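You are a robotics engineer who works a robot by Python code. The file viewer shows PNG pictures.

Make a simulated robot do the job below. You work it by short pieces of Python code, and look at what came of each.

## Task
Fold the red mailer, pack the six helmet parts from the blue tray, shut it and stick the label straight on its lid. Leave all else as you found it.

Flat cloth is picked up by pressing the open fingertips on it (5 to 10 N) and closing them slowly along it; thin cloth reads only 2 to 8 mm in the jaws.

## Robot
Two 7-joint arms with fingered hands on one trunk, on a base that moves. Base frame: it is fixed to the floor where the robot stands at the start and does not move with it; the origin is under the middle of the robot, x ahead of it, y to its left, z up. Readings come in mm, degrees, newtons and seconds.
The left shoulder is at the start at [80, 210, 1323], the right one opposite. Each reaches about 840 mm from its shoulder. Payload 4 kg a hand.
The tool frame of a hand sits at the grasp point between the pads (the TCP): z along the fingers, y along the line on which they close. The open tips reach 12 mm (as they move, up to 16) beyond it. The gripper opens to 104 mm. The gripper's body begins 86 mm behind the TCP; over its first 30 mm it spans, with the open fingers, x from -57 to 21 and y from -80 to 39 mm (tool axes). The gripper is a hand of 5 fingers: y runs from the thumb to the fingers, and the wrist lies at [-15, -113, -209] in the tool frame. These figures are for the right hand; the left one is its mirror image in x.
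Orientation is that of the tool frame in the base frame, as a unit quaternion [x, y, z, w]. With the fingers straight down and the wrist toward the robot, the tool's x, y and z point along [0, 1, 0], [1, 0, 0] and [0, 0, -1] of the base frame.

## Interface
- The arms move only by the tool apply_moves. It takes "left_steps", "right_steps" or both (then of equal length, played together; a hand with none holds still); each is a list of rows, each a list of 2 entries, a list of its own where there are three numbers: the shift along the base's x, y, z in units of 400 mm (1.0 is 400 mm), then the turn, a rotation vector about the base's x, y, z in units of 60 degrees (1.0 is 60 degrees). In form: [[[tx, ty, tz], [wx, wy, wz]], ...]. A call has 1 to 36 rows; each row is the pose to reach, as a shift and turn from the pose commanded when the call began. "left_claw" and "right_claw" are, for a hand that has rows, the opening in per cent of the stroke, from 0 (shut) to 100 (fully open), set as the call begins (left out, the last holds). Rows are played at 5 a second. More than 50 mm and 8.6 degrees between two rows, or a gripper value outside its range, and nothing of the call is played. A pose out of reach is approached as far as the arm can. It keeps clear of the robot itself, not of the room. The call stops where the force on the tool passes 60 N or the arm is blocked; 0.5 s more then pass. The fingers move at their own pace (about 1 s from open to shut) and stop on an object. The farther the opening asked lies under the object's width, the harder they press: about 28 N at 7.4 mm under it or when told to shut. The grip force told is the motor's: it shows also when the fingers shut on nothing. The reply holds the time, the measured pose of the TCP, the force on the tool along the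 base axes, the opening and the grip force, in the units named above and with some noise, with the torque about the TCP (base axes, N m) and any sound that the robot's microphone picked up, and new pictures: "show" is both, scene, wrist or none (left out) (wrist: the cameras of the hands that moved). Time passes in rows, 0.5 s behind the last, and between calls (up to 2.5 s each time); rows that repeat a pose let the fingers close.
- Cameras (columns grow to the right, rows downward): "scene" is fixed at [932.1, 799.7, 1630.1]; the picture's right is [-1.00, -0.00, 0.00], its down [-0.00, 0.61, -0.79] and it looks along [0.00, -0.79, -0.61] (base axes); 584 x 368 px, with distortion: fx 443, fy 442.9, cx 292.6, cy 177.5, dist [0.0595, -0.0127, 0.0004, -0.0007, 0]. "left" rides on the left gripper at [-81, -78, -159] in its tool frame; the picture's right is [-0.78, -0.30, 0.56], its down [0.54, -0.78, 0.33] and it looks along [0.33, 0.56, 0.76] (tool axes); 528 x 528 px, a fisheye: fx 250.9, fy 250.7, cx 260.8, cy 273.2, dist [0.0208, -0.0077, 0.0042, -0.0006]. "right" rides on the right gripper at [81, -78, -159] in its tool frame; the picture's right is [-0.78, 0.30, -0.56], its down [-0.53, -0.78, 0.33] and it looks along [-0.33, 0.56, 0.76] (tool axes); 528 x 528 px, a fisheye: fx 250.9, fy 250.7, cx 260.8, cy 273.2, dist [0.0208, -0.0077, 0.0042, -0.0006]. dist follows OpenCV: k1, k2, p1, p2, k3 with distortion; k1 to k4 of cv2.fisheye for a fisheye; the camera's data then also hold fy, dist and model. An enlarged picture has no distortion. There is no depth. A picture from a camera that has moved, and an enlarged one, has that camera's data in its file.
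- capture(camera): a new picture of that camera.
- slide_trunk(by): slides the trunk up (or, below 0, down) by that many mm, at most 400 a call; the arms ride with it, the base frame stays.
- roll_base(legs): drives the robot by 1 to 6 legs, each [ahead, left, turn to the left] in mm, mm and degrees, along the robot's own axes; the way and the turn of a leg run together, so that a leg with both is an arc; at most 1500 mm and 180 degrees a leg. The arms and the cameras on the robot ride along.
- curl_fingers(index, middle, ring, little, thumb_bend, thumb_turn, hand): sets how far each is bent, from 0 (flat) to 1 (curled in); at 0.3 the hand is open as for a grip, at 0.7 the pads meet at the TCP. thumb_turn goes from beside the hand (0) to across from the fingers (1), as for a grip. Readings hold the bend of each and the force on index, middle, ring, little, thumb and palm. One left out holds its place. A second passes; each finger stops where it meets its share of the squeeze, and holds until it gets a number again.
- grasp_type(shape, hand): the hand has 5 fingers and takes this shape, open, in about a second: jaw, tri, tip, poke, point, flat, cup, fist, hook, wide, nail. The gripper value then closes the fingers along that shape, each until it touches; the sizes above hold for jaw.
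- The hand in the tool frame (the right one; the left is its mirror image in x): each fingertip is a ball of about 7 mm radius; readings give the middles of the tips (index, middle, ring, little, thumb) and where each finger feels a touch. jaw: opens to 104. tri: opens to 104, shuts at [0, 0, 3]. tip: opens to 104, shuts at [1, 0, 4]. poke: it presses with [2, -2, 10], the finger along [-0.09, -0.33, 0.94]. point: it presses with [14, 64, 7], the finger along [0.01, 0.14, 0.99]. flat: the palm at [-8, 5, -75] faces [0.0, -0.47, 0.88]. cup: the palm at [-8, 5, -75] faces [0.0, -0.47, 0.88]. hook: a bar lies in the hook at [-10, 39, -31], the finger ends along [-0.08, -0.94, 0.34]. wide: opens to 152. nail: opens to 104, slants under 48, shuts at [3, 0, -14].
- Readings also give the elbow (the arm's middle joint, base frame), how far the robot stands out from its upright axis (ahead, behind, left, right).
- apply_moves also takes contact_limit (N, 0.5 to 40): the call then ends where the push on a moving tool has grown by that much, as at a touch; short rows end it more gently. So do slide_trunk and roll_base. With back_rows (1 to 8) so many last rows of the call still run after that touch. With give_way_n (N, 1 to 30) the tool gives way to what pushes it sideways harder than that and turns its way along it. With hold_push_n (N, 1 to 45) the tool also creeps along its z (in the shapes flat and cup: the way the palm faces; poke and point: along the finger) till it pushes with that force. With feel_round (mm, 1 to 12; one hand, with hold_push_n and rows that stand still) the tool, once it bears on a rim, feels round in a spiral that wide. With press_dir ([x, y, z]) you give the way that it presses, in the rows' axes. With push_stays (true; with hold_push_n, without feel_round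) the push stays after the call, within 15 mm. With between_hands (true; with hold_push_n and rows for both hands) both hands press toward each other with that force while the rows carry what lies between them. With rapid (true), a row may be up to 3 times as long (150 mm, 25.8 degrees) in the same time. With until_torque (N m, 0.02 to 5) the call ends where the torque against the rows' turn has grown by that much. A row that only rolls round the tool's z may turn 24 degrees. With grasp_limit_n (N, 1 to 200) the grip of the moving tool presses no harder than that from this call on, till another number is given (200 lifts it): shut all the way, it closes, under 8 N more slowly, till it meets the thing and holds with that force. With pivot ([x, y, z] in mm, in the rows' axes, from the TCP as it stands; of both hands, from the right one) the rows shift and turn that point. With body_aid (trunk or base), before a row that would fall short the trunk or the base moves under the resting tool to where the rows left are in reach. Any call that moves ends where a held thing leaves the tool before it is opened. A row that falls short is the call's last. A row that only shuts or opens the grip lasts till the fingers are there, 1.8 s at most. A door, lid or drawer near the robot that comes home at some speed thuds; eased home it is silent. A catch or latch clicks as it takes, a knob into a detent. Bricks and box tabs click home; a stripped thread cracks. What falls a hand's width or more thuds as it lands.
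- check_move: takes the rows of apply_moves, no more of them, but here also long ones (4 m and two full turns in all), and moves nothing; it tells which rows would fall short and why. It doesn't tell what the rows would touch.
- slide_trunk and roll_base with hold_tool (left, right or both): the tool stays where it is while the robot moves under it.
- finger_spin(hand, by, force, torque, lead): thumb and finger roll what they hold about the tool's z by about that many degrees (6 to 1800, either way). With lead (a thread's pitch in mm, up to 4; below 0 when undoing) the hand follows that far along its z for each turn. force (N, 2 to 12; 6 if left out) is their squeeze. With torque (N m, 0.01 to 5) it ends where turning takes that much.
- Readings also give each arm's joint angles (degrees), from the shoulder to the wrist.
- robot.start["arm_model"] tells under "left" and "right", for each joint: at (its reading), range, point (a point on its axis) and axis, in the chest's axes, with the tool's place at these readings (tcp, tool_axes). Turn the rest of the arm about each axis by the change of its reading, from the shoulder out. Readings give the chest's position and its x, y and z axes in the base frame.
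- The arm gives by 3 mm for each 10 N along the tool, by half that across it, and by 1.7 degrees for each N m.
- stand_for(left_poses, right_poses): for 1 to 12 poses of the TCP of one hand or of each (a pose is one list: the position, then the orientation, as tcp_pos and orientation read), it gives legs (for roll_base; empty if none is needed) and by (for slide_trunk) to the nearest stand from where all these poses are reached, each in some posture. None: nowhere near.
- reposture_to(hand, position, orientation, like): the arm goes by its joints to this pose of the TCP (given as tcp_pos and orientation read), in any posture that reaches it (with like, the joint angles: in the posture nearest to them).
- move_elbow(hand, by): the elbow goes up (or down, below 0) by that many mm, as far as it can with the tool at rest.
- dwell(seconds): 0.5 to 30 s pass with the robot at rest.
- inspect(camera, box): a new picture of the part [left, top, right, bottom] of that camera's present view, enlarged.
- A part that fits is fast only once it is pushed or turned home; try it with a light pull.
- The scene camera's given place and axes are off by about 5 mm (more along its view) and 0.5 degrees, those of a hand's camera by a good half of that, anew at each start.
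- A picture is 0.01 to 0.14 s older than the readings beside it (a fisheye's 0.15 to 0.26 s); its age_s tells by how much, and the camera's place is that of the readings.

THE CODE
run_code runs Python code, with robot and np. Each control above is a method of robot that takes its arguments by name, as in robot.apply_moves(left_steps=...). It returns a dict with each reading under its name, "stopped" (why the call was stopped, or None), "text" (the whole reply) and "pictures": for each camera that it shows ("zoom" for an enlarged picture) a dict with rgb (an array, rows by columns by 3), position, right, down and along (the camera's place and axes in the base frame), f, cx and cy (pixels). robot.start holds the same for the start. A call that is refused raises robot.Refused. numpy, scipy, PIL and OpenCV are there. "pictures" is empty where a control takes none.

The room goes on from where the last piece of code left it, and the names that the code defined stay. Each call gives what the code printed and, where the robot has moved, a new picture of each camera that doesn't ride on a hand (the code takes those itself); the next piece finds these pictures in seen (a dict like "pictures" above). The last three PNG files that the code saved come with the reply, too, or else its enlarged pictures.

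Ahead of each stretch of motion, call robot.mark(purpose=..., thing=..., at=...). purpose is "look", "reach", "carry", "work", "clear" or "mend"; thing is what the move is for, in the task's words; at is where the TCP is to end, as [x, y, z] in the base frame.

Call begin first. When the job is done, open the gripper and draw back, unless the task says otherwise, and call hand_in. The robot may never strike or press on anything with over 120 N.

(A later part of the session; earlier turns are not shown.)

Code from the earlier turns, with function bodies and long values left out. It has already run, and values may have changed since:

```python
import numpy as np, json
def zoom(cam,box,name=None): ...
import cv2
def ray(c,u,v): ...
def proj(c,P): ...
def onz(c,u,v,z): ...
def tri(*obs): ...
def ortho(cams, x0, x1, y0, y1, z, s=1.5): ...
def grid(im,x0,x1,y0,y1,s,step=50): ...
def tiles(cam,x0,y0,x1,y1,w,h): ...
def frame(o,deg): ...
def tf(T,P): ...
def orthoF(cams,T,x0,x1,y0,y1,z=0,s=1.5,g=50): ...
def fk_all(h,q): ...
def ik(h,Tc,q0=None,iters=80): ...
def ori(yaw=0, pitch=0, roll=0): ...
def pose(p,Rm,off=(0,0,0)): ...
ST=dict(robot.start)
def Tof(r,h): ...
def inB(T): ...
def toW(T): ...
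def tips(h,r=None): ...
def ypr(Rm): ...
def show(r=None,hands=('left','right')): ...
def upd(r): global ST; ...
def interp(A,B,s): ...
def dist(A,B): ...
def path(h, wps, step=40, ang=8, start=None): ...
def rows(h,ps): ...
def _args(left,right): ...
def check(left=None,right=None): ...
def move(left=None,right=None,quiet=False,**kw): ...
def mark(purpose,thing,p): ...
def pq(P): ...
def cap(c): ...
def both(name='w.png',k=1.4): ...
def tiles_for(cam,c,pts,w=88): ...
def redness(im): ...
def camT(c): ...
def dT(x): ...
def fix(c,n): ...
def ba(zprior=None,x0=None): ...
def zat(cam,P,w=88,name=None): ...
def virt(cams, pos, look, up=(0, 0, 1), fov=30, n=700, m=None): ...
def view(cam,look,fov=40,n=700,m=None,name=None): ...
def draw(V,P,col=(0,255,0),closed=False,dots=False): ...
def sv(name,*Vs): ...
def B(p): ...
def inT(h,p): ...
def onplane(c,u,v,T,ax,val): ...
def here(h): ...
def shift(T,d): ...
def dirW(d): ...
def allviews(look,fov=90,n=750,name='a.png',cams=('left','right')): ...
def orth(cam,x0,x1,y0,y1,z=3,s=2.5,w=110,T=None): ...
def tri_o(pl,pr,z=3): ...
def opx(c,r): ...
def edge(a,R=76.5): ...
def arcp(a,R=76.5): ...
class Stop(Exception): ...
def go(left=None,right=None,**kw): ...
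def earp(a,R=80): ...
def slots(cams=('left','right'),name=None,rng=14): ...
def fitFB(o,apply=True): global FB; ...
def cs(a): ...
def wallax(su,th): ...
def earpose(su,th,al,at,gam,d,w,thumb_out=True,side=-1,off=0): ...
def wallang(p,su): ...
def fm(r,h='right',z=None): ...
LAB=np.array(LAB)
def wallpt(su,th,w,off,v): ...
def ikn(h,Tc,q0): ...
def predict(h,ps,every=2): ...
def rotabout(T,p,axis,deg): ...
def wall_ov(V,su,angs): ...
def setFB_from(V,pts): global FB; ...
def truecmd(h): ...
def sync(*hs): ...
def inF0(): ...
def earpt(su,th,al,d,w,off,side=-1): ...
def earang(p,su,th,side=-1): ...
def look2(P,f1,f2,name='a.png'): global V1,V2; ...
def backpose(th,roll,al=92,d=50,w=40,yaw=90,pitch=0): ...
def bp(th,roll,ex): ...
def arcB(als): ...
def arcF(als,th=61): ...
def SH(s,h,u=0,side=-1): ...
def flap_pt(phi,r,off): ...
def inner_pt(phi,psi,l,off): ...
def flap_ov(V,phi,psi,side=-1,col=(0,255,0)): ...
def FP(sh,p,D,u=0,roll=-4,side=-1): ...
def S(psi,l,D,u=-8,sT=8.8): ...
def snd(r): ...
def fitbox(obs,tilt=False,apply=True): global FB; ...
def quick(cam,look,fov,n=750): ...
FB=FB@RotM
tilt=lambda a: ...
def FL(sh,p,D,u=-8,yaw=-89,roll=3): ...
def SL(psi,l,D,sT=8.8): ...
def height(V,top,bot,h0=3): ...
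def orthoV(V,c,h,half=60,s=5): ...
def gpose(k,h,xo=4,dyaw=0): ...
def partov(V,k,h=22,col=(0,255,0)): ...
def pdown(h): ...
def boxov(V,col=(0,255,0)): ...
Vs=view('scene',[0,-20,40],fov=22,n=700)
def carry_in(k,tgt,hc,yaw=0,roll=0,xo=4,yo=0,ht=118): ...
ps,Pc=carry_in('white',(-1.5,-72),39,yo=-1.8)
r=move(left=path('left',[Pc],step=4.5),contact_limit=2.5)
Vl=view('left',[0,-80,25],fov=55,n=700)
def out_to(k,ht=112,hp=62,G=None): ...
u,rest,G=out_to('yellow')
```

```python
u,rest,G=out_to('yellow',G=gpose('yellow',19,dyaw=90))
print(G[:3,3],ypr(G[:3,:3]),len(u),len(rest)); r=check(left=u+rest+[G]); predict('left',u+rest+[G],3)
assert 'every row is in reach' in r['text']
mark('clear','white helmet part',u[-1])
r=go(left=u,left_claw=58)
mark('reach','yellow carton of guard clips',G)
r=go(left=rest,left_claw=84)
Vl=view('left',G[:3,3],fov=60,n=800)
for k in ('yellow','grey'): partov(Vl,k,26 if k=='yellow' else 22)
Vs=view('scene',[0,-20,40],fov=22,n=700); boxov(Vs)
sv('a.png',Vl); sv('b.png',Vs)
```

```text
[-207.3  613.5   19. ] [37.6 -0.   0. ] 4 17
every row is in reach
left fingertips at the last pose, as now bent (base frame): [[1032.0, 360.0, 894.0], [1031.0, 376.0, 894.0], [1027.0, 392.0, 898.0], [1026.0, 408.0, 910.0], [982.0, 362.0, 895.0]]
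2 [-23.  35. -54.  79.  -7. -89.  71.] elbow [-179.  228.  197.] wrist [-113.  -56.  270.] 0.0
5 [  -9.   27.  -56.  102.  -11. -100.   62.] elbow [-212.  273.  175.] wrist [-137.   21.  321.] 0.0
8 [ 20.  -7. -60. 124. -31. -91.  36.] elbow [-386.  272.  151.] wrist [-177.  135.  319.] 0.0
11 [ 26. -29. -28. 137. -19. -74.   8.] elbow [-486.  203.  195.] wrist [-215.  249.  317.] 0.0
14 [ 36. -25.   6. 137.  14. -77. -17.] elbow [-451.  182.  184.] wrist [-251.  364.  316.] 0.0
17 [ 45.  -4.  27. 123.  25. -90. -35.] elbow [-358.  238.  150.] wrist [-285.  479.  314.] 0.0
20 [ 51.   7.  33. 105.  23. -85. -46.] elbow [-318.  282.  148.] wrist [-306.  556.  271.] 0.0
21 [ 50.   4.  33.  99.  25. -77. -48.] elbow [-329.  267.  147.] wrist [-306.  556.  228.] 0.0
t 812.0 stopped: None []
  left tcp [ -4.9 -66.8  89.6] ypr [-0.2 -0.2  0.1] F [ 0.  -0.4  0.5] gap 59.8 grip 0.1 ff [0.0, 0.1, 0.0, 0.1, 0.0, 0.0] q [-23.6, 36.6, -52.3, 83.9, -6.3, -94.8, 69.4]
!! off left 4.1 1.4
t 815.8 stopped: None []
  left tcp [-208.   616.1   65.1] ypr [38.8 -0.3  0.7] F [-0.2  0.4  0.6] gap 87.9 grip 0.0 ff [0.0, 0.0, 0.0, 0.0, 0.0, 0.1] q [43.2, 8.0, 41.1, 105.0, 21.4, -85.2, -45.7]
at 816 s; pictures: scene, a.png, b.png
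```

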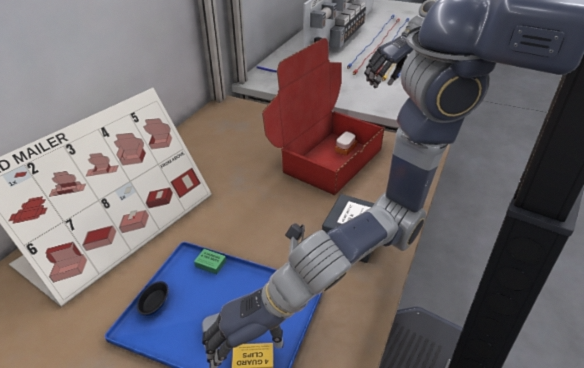

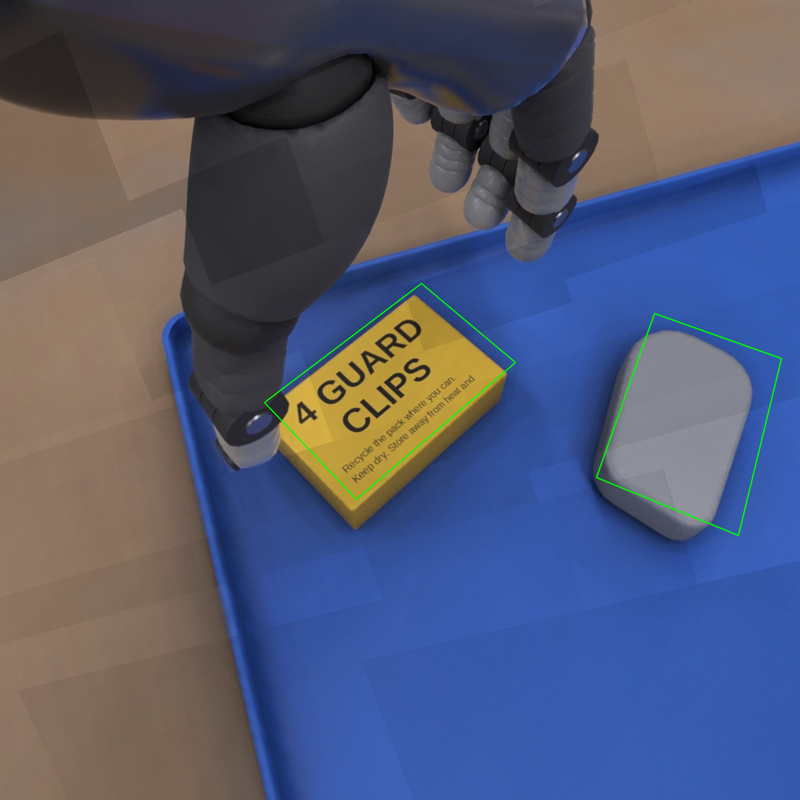

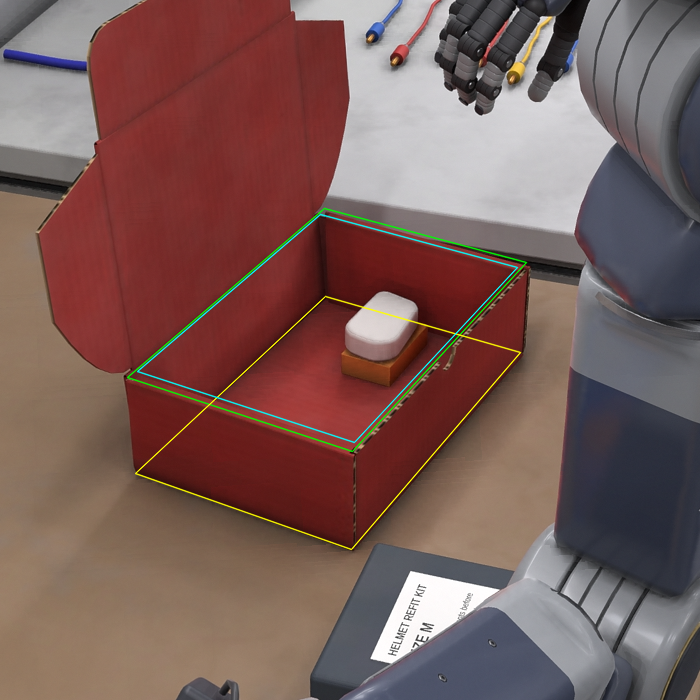

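```python
print(B(ST['left_elbow']) if 'left_elbow' in ST else [k for k in ST if 'elbow' in k])
print([B(p).round(0) for p in (LAB.values() if isinstance(LAB,dict) else LAB)])
Vr=view('right',[-230,250,100],fov=40,n=700); sv('a.png',Vr)
for hh in (22,25):
    c=[onplane(Vl,*px,FB,2,hh) for px in [(415,294),(507,371),(355,506),(267,410)]]
    print(hh,np.round(c,0),np.mean(c,0).round(1))
print([onplane(Vl,*px,FB,2,5).round(0) for px in [(356,529),(504,396)]])
print('rim',[onplane(Vl,*px,FB,2,14).round(0) for px in [(170,330),(205,520),(265,790),(350,272),(600,203)]])
print(tips('left').round(0))
```

```text
[-314.   283.   149.2]
[array([-168.,  212.,   75.]), array([-281.,  191.,   74.]), array([-183.,  288.,   75.]), array([-296.,  265.,   75.])]
22 [[-198.  654.   22.]
 [-170.  619.   22.]
 [-224.  577.   22.]
 [-251.  612.   22.]] [-210.9  615.5   22. ]
25 [[-198.  652.   25.]
 [-171.  618.   25.]
 [-224.  576.   25.]
 [-250.  610.   25.]] [-211.   613.9   25. ]
[array([-225.,  575.,    5.]), array([-169.,  619.,    5.])]
rim [array([-287.,  652.,   14.]), array([-272.,  579.,   14.]), array([-253.,  504.,   14.]), array([-221.,  672.,   14.]), array([-118.,  698.,   14.])]
[[-165.  643.   61.]
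 [-175.  657.   61.]
 [-186.  670.   64.]
 [-195.  681.   81.]
 [-249.  584.   63.]]
at 816 s; pictures: a.png
```

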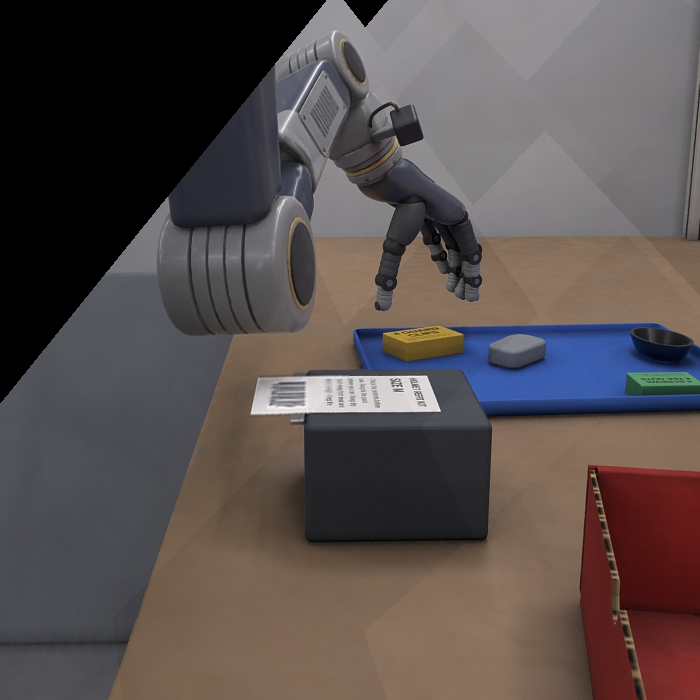

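```python
G=shift(G,[-1,-3.5,-1.5]); print(G[:3,3])
r=go(left=path('left',[shift(G,[0,0,14]),(G,10)],step=32))
r=go(left=[G],left_claw=0,grasp_limit_n=14)
print(r.get('left_touch')); print(tips('left').round(1))
Vl=view('left',G[:3,3],fov=50,n=700); sv('a.png',Vl)
```

```text
[-208.3  610.    17.5]
t 817.4 stopped: None []
  left tcp [-208.3  610.    18.5] ypr [38.7 -0.1  0.8] F [-0.5  0.3  0.8] gap 87.9 grip 0.0 ff [0.0, 0.2, 0.0, 0.0, 0.0, 0.1] q [41.5, 2.2, 40.4, 100.0, 24.5, -75.2, -46.7]
t 818.7 stopped: None []
  left tcp [-208.3  610.    18.5] ypr [38.7 -0.1  0.8] F [ 0.  -0.6  0.9] gap 66.2 grip 14.3 ff [4.1, 1.6, 1.7, 0.1, 7.8, 0.1] q [41.5, 2.2, 40.4, 100.0, 24.5, -75.2, -46.7]
[[-5.6, 32.2, 4.5], [11.3, 33.3, 3.4], [23.8, 32.7, 0.9], None, [-0.6, -37.8, 3.0]]
[[-174.8  628.9   13.4]
 [-185.2  643.5   14.7]
 [-197.   654.3   18.1]
 [-207.3  664.8   30.9]
 [-241.5  582.6   15.9]]
at 819 s; pictures: scene, a.png
```

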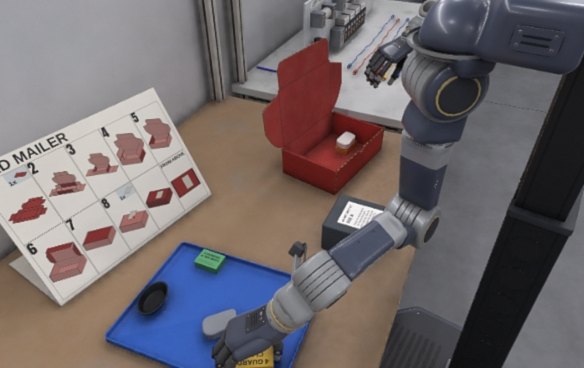

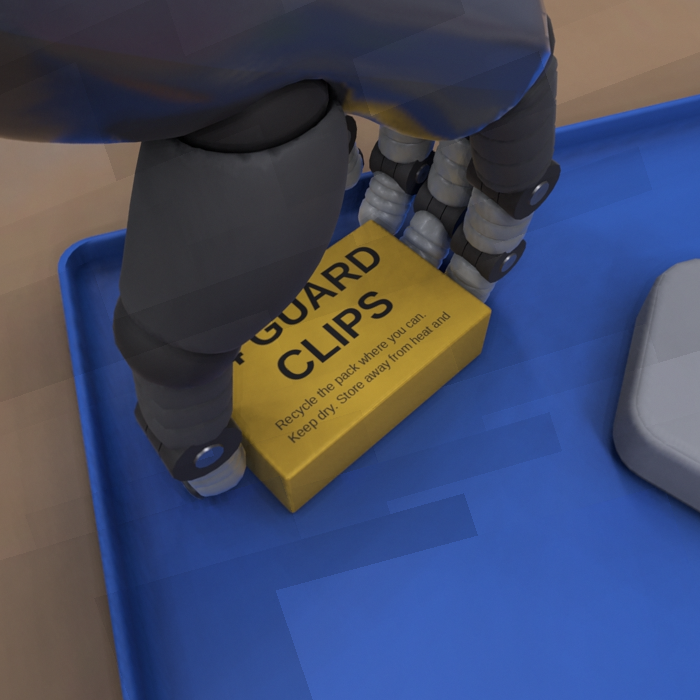

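```python
ps,Pc=carry_in('yellow',(-5,-3),16.5,xo=2,yo=-2.6,ht=116)
r=check(left=ps); assert 'every row is in reach' in r['text']
mark('carry','yellow carton of guard clips',Pc)
r=go(left=ps)
r=move(left=path('left',[Pc],step=4.5),contact_limit=2.5)
print(tips('left').round(0))
Vl=view('left',[0,-40,20],fov=75,n=800); sv('a.png',Vl)
```

```text
every row is in reach
left fingertips at the last pose, as now bent (base frame): [[844.0, -285.0, 899.0], [854.0, -271.0, 899.0], [862.0, -256.0, 902.0], [868.0, -244.0, 916.0], [780.0, -236.0, 900.0]]
t 823.4 stopped: None []
  left tcp [-1.3 -7.  24.8] ypr [ 1.1 -0.2  0.5] F [-0.3 -0.3  0.1] gap 63.6 grip 14.1 ff [6.9, 3.9, 2.4, 0.0, 12.6, 0.0] q [-15.1, 20.7, -48.8, 86.7, -17.3, -83.6, 62.4]
t 824.6 stopped: stopped in row 3 (left hand): the force on the tool changed by as much as was asked; the commanded pose now lies on the row's line, as far along as the tool got []
  left tcp [-1.8 -6.5 16.9] ypr [ 1.1 -0.1  0.5] F [-0.1 -0.6  0.8] gap 64.0 grip 14.3 ff [6.9, 3.9, 2.5, 0.1, 12.5, 0.1] q [-15.0, 19.9, -48.7, 85.9, -18.0, -82.2, 62.8]
[[ 35. -12.  13.]
 [ 35.   5.  13.]
 [ 35.  22.  17.]
 [ 31.  35.  30.]
 [-43.  -8.  14.]]
at 825 s; pictures: scene, a.png
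```

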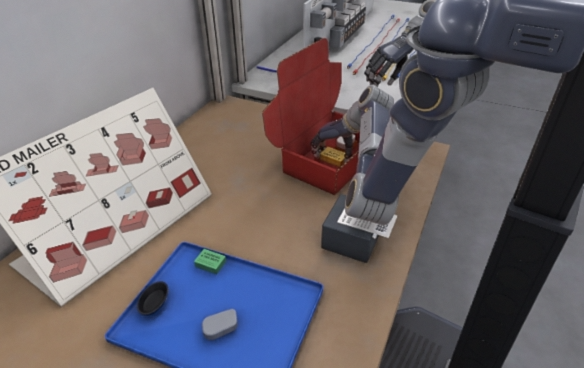

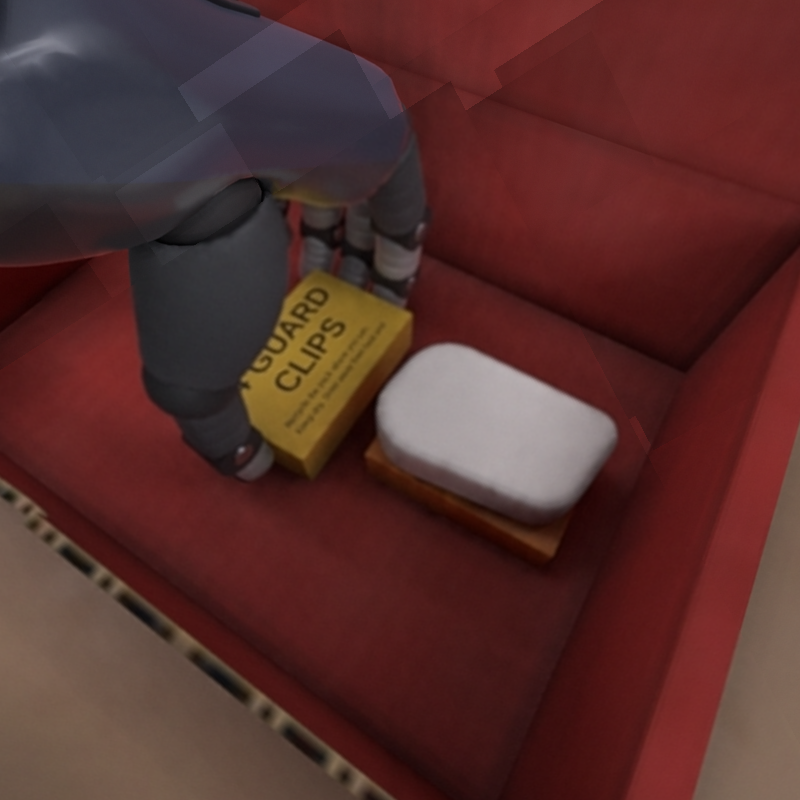

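```python
Vs=view('scene',[60,560,30],fov=32,n=900); partov(Vs,'black',28); partov(Vs,'grey',22); partov(Vs,'green',22); sv('a.png',Vs)
u,rest,G=out_to('black',G=gpose('black',21,xo=2.5,dyaw=90))
print(G[:3,3],ypr(G[:3,:3]),len(u),len(rest)); r=check(left=u+rest+[G]); predict('left',u+rest+[G],3)
print('cam',tf(G,np.array([-81,-78,-159.])))
c=fix(cap('scene'),'scene')
print([onplane(Vs,*proj(Vs,tf(FB,np.array([[169,318,0.]])))[0],FB,2,0)])
```

```text
[ 30.6 636.3  21. ] [108.6  -0.    0. ] 4 16
every row is in reach
left fingertips at the last pose, as now bent (base frame): [[1231.0, 277.0, 895.0], [1215.0, 283.0, 895.0], [1199.0, 287.0, 900.0], [1185.0, 288.0, 912.0], [1203.0, 204.0, 897.0]]
2 [-14.  20. -48.  89. -17. -85.  61.] elbow [-246.  267.  163.] wrist [-116.   10.  248.] 0.0
5 [ -5.  16. -46. 108. -20. -98.  52.] elbow [-269.  283.  157.] wrist [-124.   76.  320.] 0.0
8 [  8.   8. -38. 114. -27. -99.  51.] elbow [-317.  288.  149.] wrist [-105.  160.  319.] 0.0
11 [  19.    9.  -28.  112.  -28. -100.   52.] elbow [-315.  291.  149.] wrist [-69. 251. 317.] 0.0
14 [  28.   19.  -19.  100.  -28. -100.   57.] elbow [-274.  317.  158.] wrist [-21. 355. 316.] 0.0
17 [ 34.  35. -11.  76. -30. -98.  67.] elbow [-217.  365.  190.] wrist [ 34. 477. 314.] 0.0
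20 [ 35.  38.  -9.  55. -31. -85.  80.] elbow [-207.  376.  199.] wrist [ 53. 524. 230.] 0.0
cam [132.3 588.3 180. ]
[array([169., 318.,   0.])]
at 825 s; pictures: scene, a.png
```

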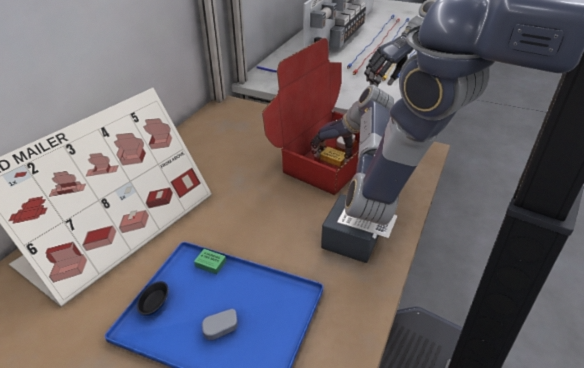

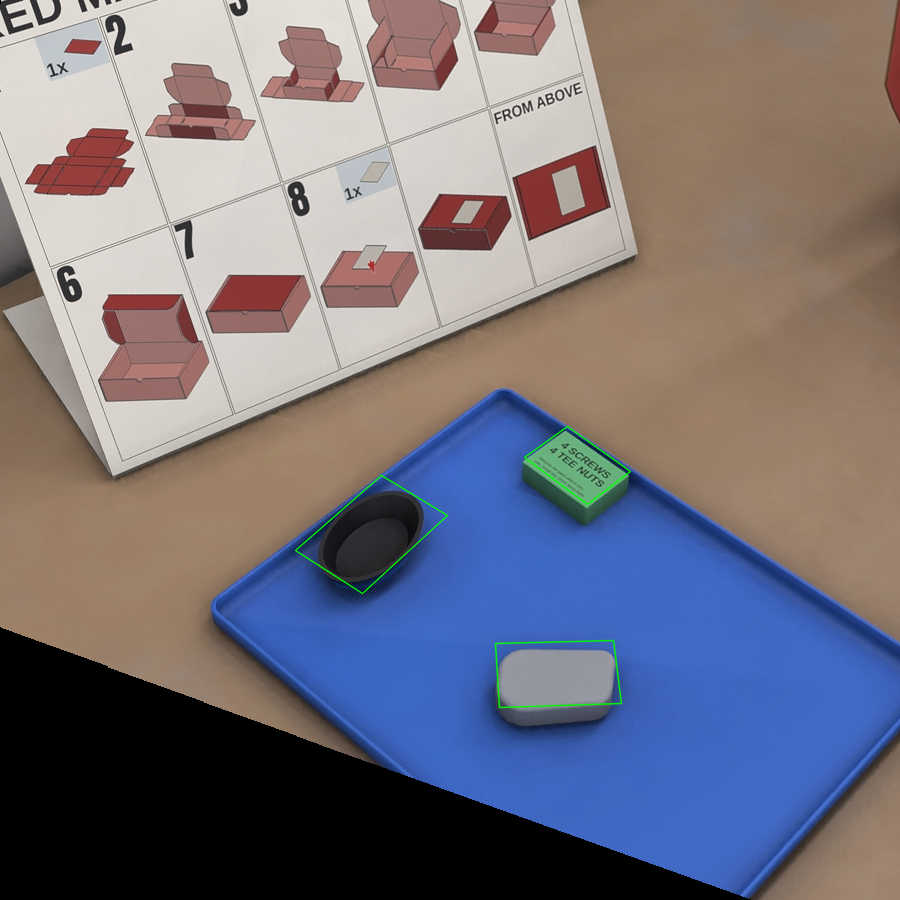

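```python
print([onplane(Vs,*px,FB,2,0).round(0) for px in [(637,260),(112,478),(3,317)]])
print([onplane(Vs,*px,FB,2,14).round(0) for px in [(503,388),(212,606),(745,895)]])
for P in (u+rest)[::2]: print(P[:3,3].round(0), 'cam',tf(P,np.array([-81,-78,-159.])).round(0), 'knuckle',tf(P,np.array([-10,72,-40.])).round(0))
```

```text
[array([175., 322.,   0.]), array([179., 744.,  -0.]), array([367., 746.,   0.])]
[array([102., 491.,  14.]), array([ 40., 739.,  14.]), array([-273.,  592.,   14.])]
[-2. -4. 17.] cam [-79. -87. 176.] knuckle [ 70. -13.  57.]
[-2. -3. 39.] cam [-79. -86. 198.] knuckle [ 70. -12.  79.]
[-12.  36. 112.] cam [-89. -47. 271.] knuckle [ 60.  27. 152.]
[ -6. 121. 111.] cam [-58.  21. 270.] knuckle [ 66. 132. 151.]
[  0. 207. 110.] cam [-24.  97. 269.] knuckle [ 67. 236. 150.]
[  6. 292. 109.] cam [ 12. 180. 268.] knuckle [ 63. 338. 149.]
[ 12. 378. 107.] cam [ 48. 271. 266.] knuckle [ 55. 437. 148.]
[ 18. 463. 106.] cam [ 81. 370. 265.] knuckle [ 44. 531. 146.]
[ 24. 549. 105.] cam [109. 475. 264.] knuckle [ 31. 621. 145.]
[ 29. 614.  83.] cam [127. 559. 242.] knuckle [ 21. 686. 123.]
at 825 s; pictures: none, as the robot has not moved
```

```python
u,rest,G=out_to('black',hp=66,G=gpose('black',21,xo=2.5,dyaw=90))
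mark('clear','yellow carton of guard clips',u[-1])
r=go(left=u,left_claw=82)
mark('reach','black chin cup',G)
r=go(left=rest,left_claw=92)
Vl=view('left',G[:3,3],fov=60,n=800); partov(Vl,'black',26)
Vs=view('scene',[0,-20,40],fov=22,n=700); boxov(Vs)
sv('a.png',Vl); sv('b.png',Vs); print(tips('left').round(0))
```

```text
!! off left 4.2 0.7
t 827.3 stopped: None []
  left tcp [-2.   0.9 78.4] ypr [ 1.1 -0.2  0.5] F [ 0.4  0.2 -0.2] gap 85.8 grip 0.0 ff [0.1, 0.0, 0.0, 0.0, 0.0, 0.1] q [-15.5, 23.4, -46.6, 94.7, -15.3, -92.6, 58.0]
t 831.0 stopped: None []
  left tcp [ 30.5 637.2  67.5] ypr [109.   -0.2   0.6] F [0.6 0.4 0.1] gap 95.7 grip 0.0 ff [0.0, 0.0, 0.0, 0.0, 0.0, 0.0] q [34.8, 39.7, -8.0, 61.1, -31.0, -92.3, 74.6]
[[ 18. 690.  63.]
 [  3. 684.  63.]
 [-14. 680.  68.]
 [-27. 673.  84.]
 [ 48. 584.  65.]]
at 831 s; pictures: scene, a.png, b.png
```

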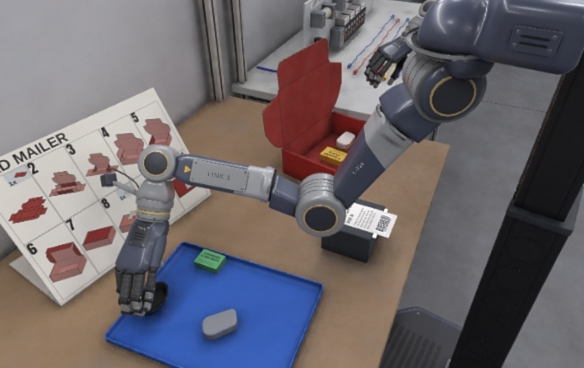

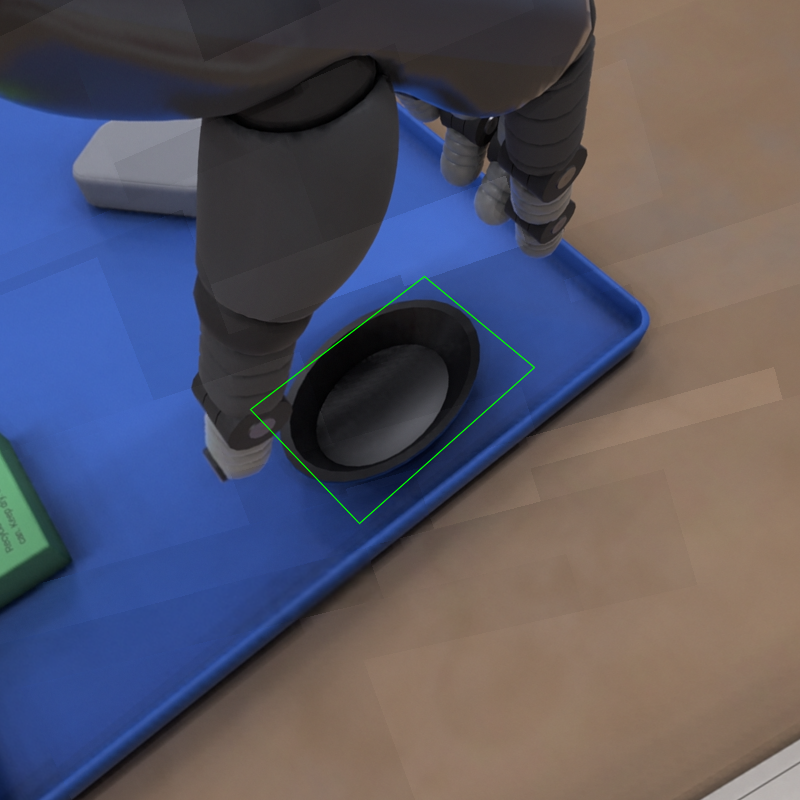

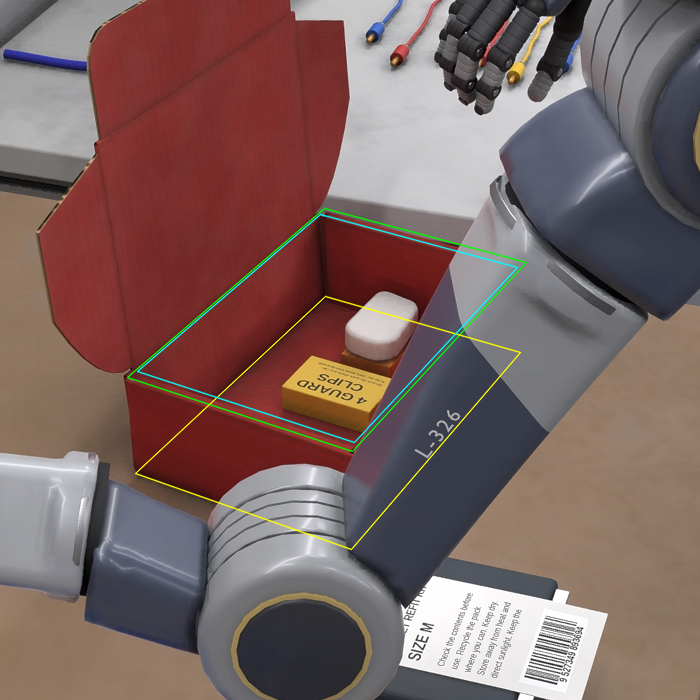

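```python
pts=[(425,300),(470,322),(480,355),(455,410),(400,465),(340,481),(296,462),(283,425),(310,365),(365,318)]
for hh in (20,23,26):
    Q=np.array([onplane(Vl,*p,FB,2,hh)[:2] for p in pts],np.float32)
    e=cv2.fitEllipse(Q); print(hh,np.round(e[0],1),np.round(e[1],1),round(e[2],1))
print(tf(G,np.array([2.5,0,0])))
```

```text
20 [ 22.7 634.3] [51.3 82. ] 24.8
23 [ 24.3 633.7] [50.6 80.8] 24.8
26 [ 25.8 633. ] [49.8 79.6] 24.8
[ 28.3 635.5  21. ]
at 831 s; pictures: none, as the robot has not moved
```

```python
G=pose([25.3,632.5,19.5],ori(114,0,0),[2.5,0,0])
r=go(left=path('left',[shift(G,[0,0,16]),(G,10)],step=32))
r=go(left=[G],left_claw=0,grasp_limit_n=10)
print(r.get('left_touch')); print(tips('left').round(1))
Vl=view('left',G[:3,3],fov=50,n=700); sv('a.png',Vl)
```

```text
t 832.2 stopped: None []
  left tcp [ 27.1 634.1  20.3] ypr [114.1  -0.2   0.8] F [-0.6  0.2  0.4] gap 95.7 grip 0.2 ff [0.0, 0.1, 0.0, 0.0, 0.0, 0.1] q [33.4, 39.5, -6.9, 52.2, -32.2, -88.3, 83.9]
t 833.7 stopped: None []
  left tcp [ 27.  634.1  20.4] ypr [114.1  -0.2   0.8] F [0.4 0.1 0.6] gap 63.5 grip 10.0 ff [2.6, 1.7, 0.1, 0.0, 4.4, 0.0] q [33.4, 39.5, -6.9, 52.2, -32.2, -88.3, 83.9]
[[-3.9, 39.6, -7.2], [9.9, 36.3, 1.1], None, None, [2.2, -36.5, -8.3]]
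[[ 15.6 673.8  16.4]
 [  0.7 665.8  16.3]
 [-13.2 654.8  21.2]
 [-27.3 650.3  32.6]
 [ 43.3 598.7  17.5]]
at 834 s; pictures: scene, a.png
```

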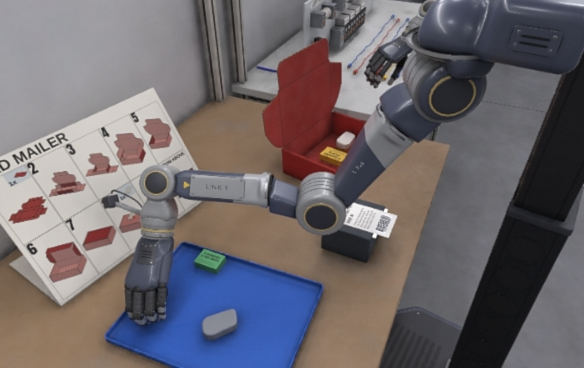

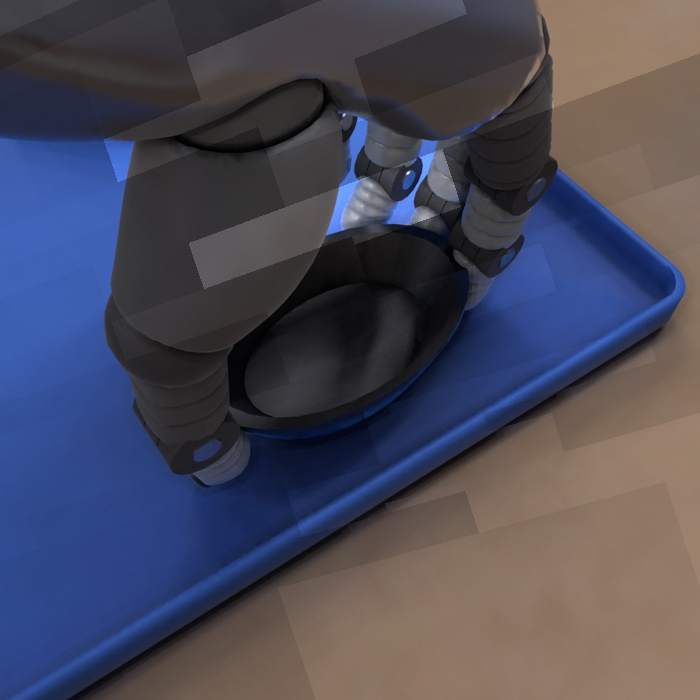

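```python
ps,Pc=carry_in('black',(-5,-3.5),36,xo=2.5,yo=1,ht=118)
r=check(left=ps); assert 'every row is in reach' in r['text']; print(len(ps))
mark('carry','black chin cup',Pc)
r=go(left=ps)
r=move(left=path('left',[Pc],step=4.5),contact_limit=2.0)
print(tips('left').round(0),r.get('left_touch'))
Vl=view('left',[0,-20,30],fov=65,n=800); sv('a.png',Vl)
```

```text
every row is in reach
left fingertips at the last pose, as now bent (base frame): [[841.0, -286.0, 918.0], [850.0, -271.0, 918.0], [856.0, -255.0, 923.0], [867.0, -244.0, 935.0], [780.0, -235.0, 920.0]]
21
t 838.5 stopped: None []
  left tcp [-6.  -6.7 45.7] ypr [ 0.3 -0.3  0.7] F [-1.1 -0.2 -0.3] gap 60.5 grip 9.9 ff [5.3, 4.0, 0.0, 0.1, 8.6, 0.1] q [-17.0, 21.0, -46.4, 90.0, -17.1, -86.9, 60.0]
t 839.8 stopped: stopped in row 3 (left hand): the force on the tool changed by as much as was asked; the commanded pose now lies on the row's line, as far along as the tool got []
  left tcp [-4.6 -7.4 35.4] ypr [ 0.3 -0.3  0.7] F [-0.3 -0.4 -0.9] gap 55.0 grip 9.8 ff [5.9, 5.1, 0.1, 0.0, 10.5, 0.0] q [-15.5, 20.8, -48.4, 88.8, -17.0, -85.5, 61.0]
[[ 30. -12.  30.]
 [ 32.   4.  31.]
 [ 25.  21.  36.]
 [ 27.  36.  48.]
 [-37.  -9.  33.]] [[-3.8, 37.3, -10.0], [11.1, 33.0, 0.8], None, None, [1.1, -34.9, -18.1]]
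at 840 s; pictures: scene, a.png
```

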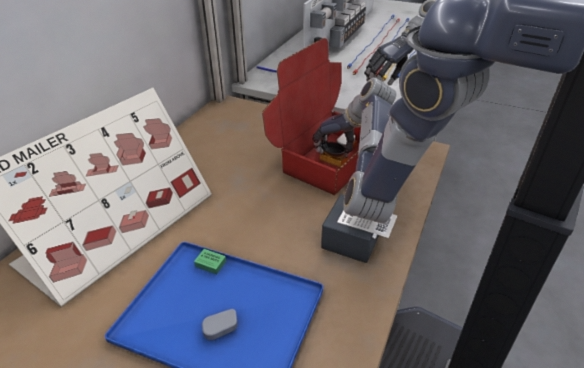

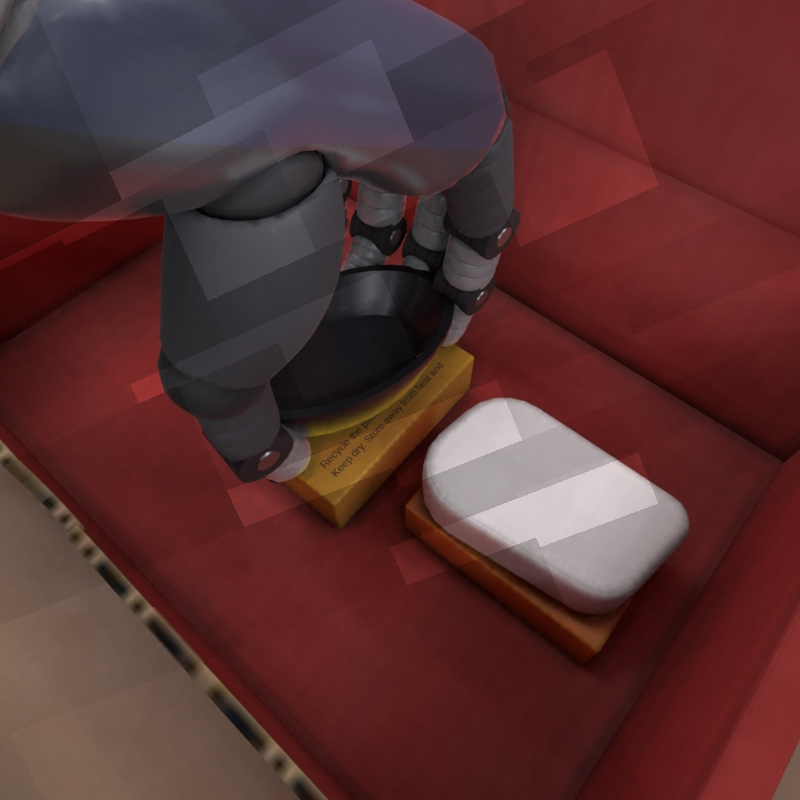

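```python
u,rest,G=out_to('grey',hp=60,G=gpose('grey',18,xo=2.5,dyaw=90))
u=[u[0]]+u
r=check(left=u+rest+[G]); assert 'every row is in reach' in r['text']
mark('clear','black chin cup',u[-1])
r=go(left=u,left_claw=90)
mark('reach','grey helmet pad',G)
r=go(left=rest,left_claw=82)
Vl=view('left',G[:3,3],fov=60,n=800); partov(Vl,'grey',20)
Vs=view('scene',[0,-20,40],fov=22,n=700); boxov(Vs)
sv('a.png',Vl); sv('b.png',Vs); print(tips('left').round(0))
```

```text
every row is in reach
left fingertips at the last pose, as now bent (base frame): [[1111.0, 303.0, 892.0], [1105.0, 319.0, 892.0], [1092.0, 332.0, 896.0], [1088.0, 346.0, 908.0], [1047.0, 279.0, 894.0]]
t 842.3 stopped: None []
  left tcp [-9.   1.5 83.4] ypr [ 0.3 -0.2  0.5] F [-0.4  0.8  1. ] gap 91.3 grip 0.0 ff [0.1, 0.0, 0.0, 0.0, 0.0, 0.1] q [-15.5, 22.9, -46.8, 96.5, -15.4, -93.7, 57.2]
t 845.8 stopped: None []
  left tcp [-110.5  596.3   59.4] ypr [60.3 -0.4  0.6] F [-0.2 -0.   0.1] gap 86.6 grip 0.0 ff [0.0, 0.1, 0.1, 0.1, 0.0, 0.0] q [42.5, 5.5, 11.3, 104.7, -3.9, -73.6, 3.7]
[[ -81.  638.   55.]
 [ -96.  645.   55.]
 [-110.  653.   59.]
 [-124.  659.   74.]
 [-136.  553.   57.]]
at 846 s; pictures: scene, a.png, b.png
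```

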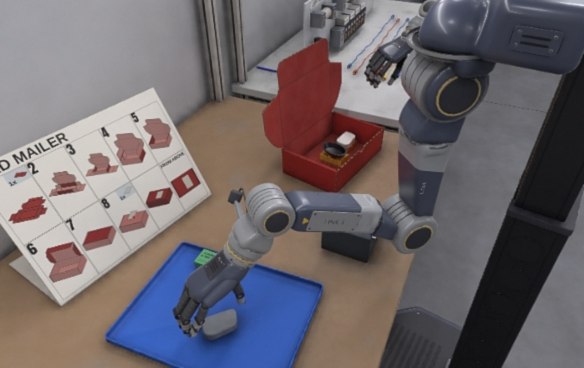

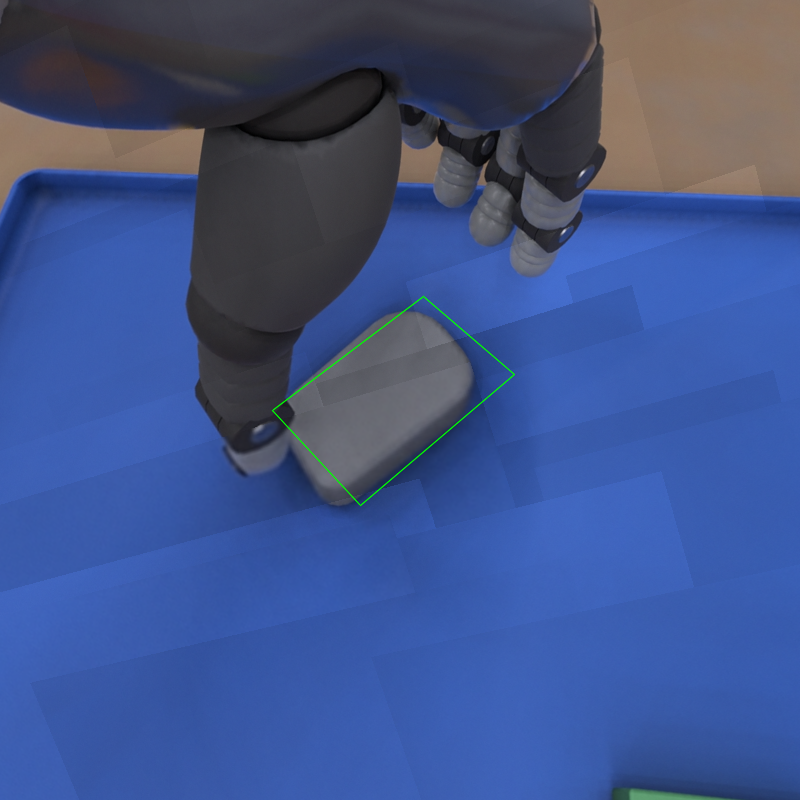

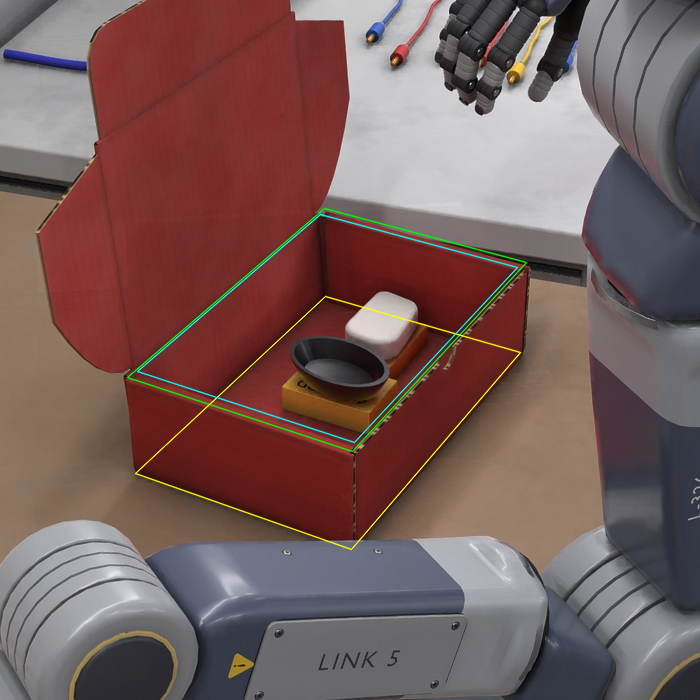

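```python
c=[onplane(Vl,*px,FB,2,20) for px in [(405,302),(488,378),(330,502),(262,412)]]
print(np.round(c,0),np.mean(c,0).round(1),tf(G,np.array([2.5,0,0])).round(1))
cc=np.mean(c,0); d=(c[0]+c[1]-c[2]-c[3]); yw=np.degrees(np.arctan2(d[1],d[0])); print(yw,np.linalg.norm(d)/2)
G=pose([cc[0],cc[1],18],ori(np.clip(yw,55,66),0,0),[2.5,0,0])
r=go(left=path('left',[shift(G,[0,0,14]),(G,10)],step=32))
r=go(left=[G],left_claw=0,grasp_limit_n=12)
print(r.get('left_touch')); print(tips('left').round(1))
Vl=view('left',G[:3,3],fov=50,n=700); sv('a.png',Vl)
```

```text
[[-120.  633.   20.]
 [ -85.  612.   20.]
 [-120.  555.   20.]
 [-152.  578.   20.]] [-119.4  594.4   20. ] [-113.2  597.4   18. ]
59.16420033517207 65.49420390014677
t 846.8 stopped: None []
  left tcp [-116.9  591.4   18.6] ypr [59.7 -0.5  0.5] F [0.8 0.4 1. ] gap 86.6 grip 0.1 ff [0.0, 0.0, 0.0, 0.1, 0.0, 0.0] q [42.4, 1.3, 11.6, 100.6, -3.0, -65.3, 3.6]
t 848.3 stopped: None []
  left tcp [-116.6  591.6   18.4] ypr [59.9 -0.3  0.6] F [-0.1  0.  -0.3] gap 62.4 grip 12.1 ff [4.4, 2.9, 0.1, 0.0, 7.1, 0.0] q [42.4, 1.4, 11.6, 100.5, -3.0, -65.3, 3.6]
[[-6.4, 30.4, 4.6], [9.0, 32.2, 3.9], None, None, [-1.5, -35.2, 3.8]]
[[ -94.2  618.6   15. ]
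 [-108.   629.6   14.5]
 [-124.9  632.3   18.6]
 [-131.9  650.3   30.8]
 [-136.8  557.4   16.1]]
at 848 s; pictures: scene, a.png
```

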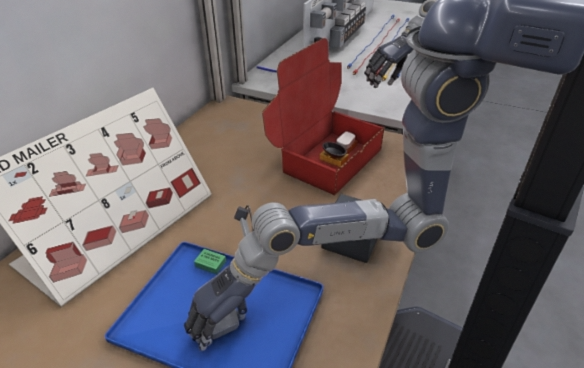

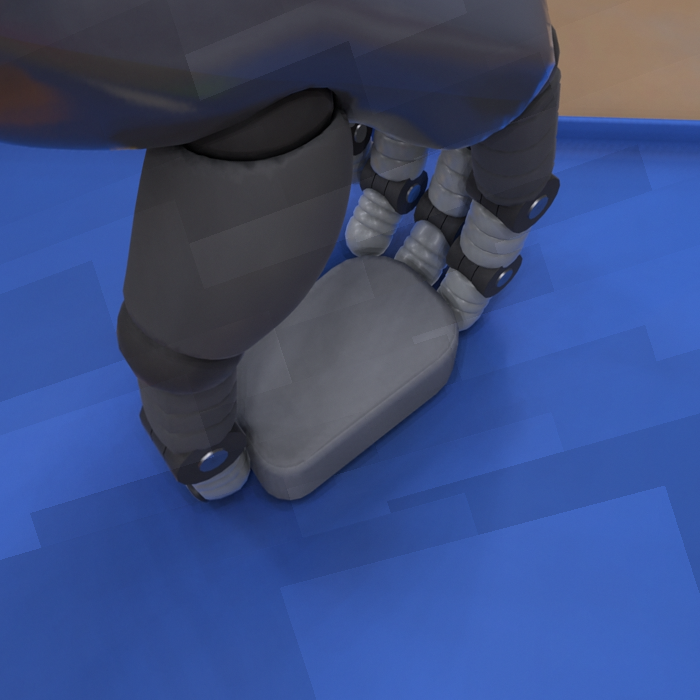

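```python
ps,Pc=carry_in('grey',(-5,53),16.5,xo=3,yo=-1.5,ht=116)
r=check(left=ps); assert 'every row is in reach' in r['text']; print(len(ps))
mark('carry','grey helmet pad',Pc)
r=go(left=ps)
r=move(left=path('left',[Pc],step=4.5),contact_limit=2.5)
print(tips('left').round(0),r.get('left_touch'))
Vl=view('left',[0,20,20],fov=70,n=800); sv('a.png',Vl)
Vs=view('scene',[15,495,15],fov=12,n=700); partov(Vs,'green',20); sv('b.png',Vs)
```

```text
every row is in reach
left fingertips at the last pose, as now bent (base frame): [[871.0, -238.0, 898.0], [883.0, -225.0, 898.0], [888.0, -208.0, 903.0], [906.0, -202.0, 915.0], [813.0, -190.0, 900.0]]
19
t 852.5 stopped: None []
  left tcp [-3.4 49.8 22.7] ypr [ 0.9 -0.7  0.5] F [ 0.  -0.2 -0.2] gap 60.8 grip 11.8 ff [6.5, 3.7, 0.0, 0.1, 10.0, 0.1] q [-6.4, 9.9, -44.5, 95.5, -21.1, -79.0, 50.1]
t 853.6 stopped: stopped in row 3 (left hand): the force on the tool changed by as much as was asked; the commanded pose now lies on the row's line, as far along as the tool got []
  left tcp [-1.8 48.9 16.9] ypr [ 0.9 -0.6  0.4] F [ 0.1 -0.7  0.3] gap 60.2 grip 11.6 ff [6.5, 4.0, 0.1, 0.1, 9.9, 0.1] q [-6.4, 9.4, -44.4, 94.6, -21.6, -77.8, 50.5]
[[ 33.  44.  13.]
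 [ 34.  60.  13.]
 [ 28.  77.  17.]
 [ 40.  93.  30.]
 [-42.  49.  15.]] [[-6.9, 29.9, 4.2], [8.7, 31.5, 4.8], None, None, [-0.7, -34.6, 2.6]]
at 854 s; pictures: scene, a.png, b.png
```

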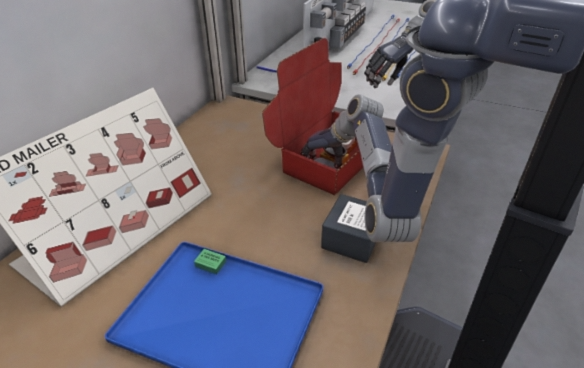

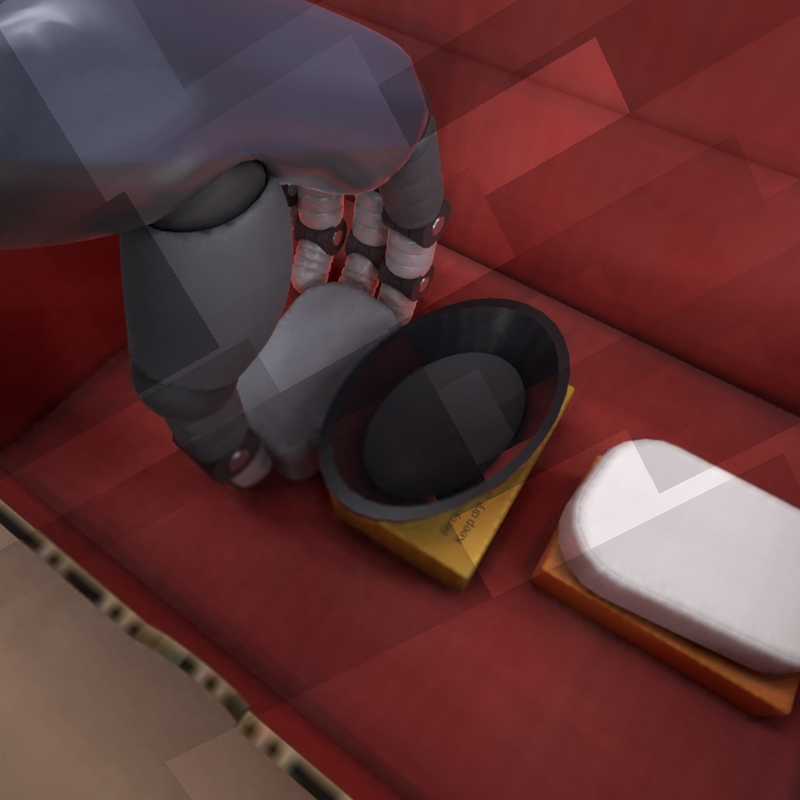

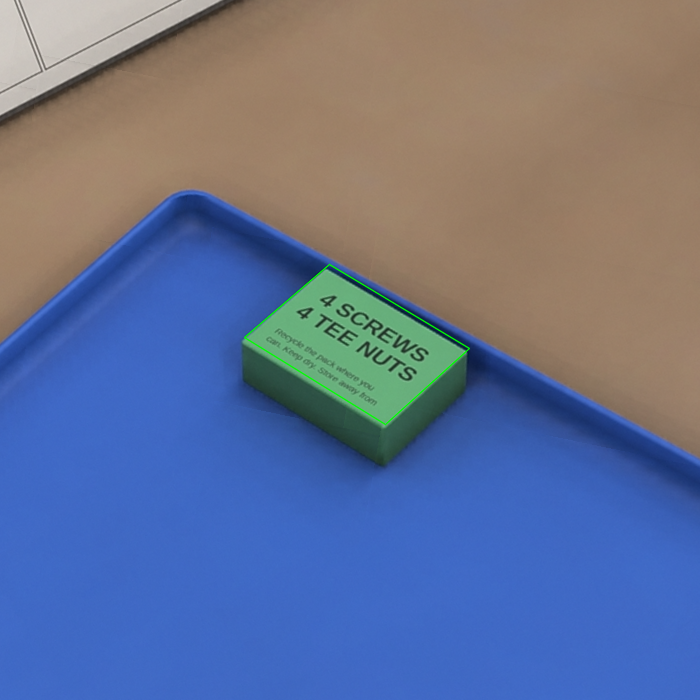

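```python
u,rest,G=out_to('green',hp=58,G=gpose('green',18,xo=2.5))
r=check(left=u+rest+[G]); assert 'every row is in reach' in r['text']
mark('clear','grey helmet pad',u[-1])
r=go(left=u,left_claw=80)
mark('reach','green carton of screws',G)
r=go(left=rest,left_claw=72)
Vl=view('left',G[:3,3],fov=60,n=800); partov(Vl,'green',19)
Vs=view('scene',[0,-20,40],fov=22,n=700); boxov(Vs)
sv('a.png',Vl); sv('b.png',Vs); print(tips('left').round(0))
```

```text
every row is in reach
left fingertips at the last pose, as now bent (base frame): [[1146.0, 117.0, 893.0], [1154.0, 132.0, 893.0], [1155.0, 151.0, 897.0], [1174.0, 159.0, 910.0], [1081.0, 154.0, 894.0]]
t 855.7 stopped: None []
  left tcp [-8.1 57.8 82.1] ypr [ 0.9 -0.5  0.4] F [1.  0.6 0. ] gap 85.2 grip 0.0 ff [0.0, 0.1, 0.0, 0.1, 0.0, 0.0] q [-7.4, 13.2, -43.2, 104.6, -18.6, -89.9, 46.3]
!! off left 4.4 0.4
t 858.7 stopped: None []
  left tcp [ 13.5 495.7  60.3] ypr [11.1 -0.  -0.3] F [-0.7 -0.2  1. ] gap 76.4 grip 0.1 ff [0.1, 0.1, 0.0, 0.0, 0.0, 0.0] q [40.2, 12.5, -0.2, 97.0, 18.8, -77.5, -29.9]
[[ 59. 499.  56.]
 [ 54. 515.  56.]
 [ 51. 532.  60.]
 [ 50. 547.  74.]
 [-30. 487.  57.]]
at 859 s; pictures: scene, a.png, b.png
```

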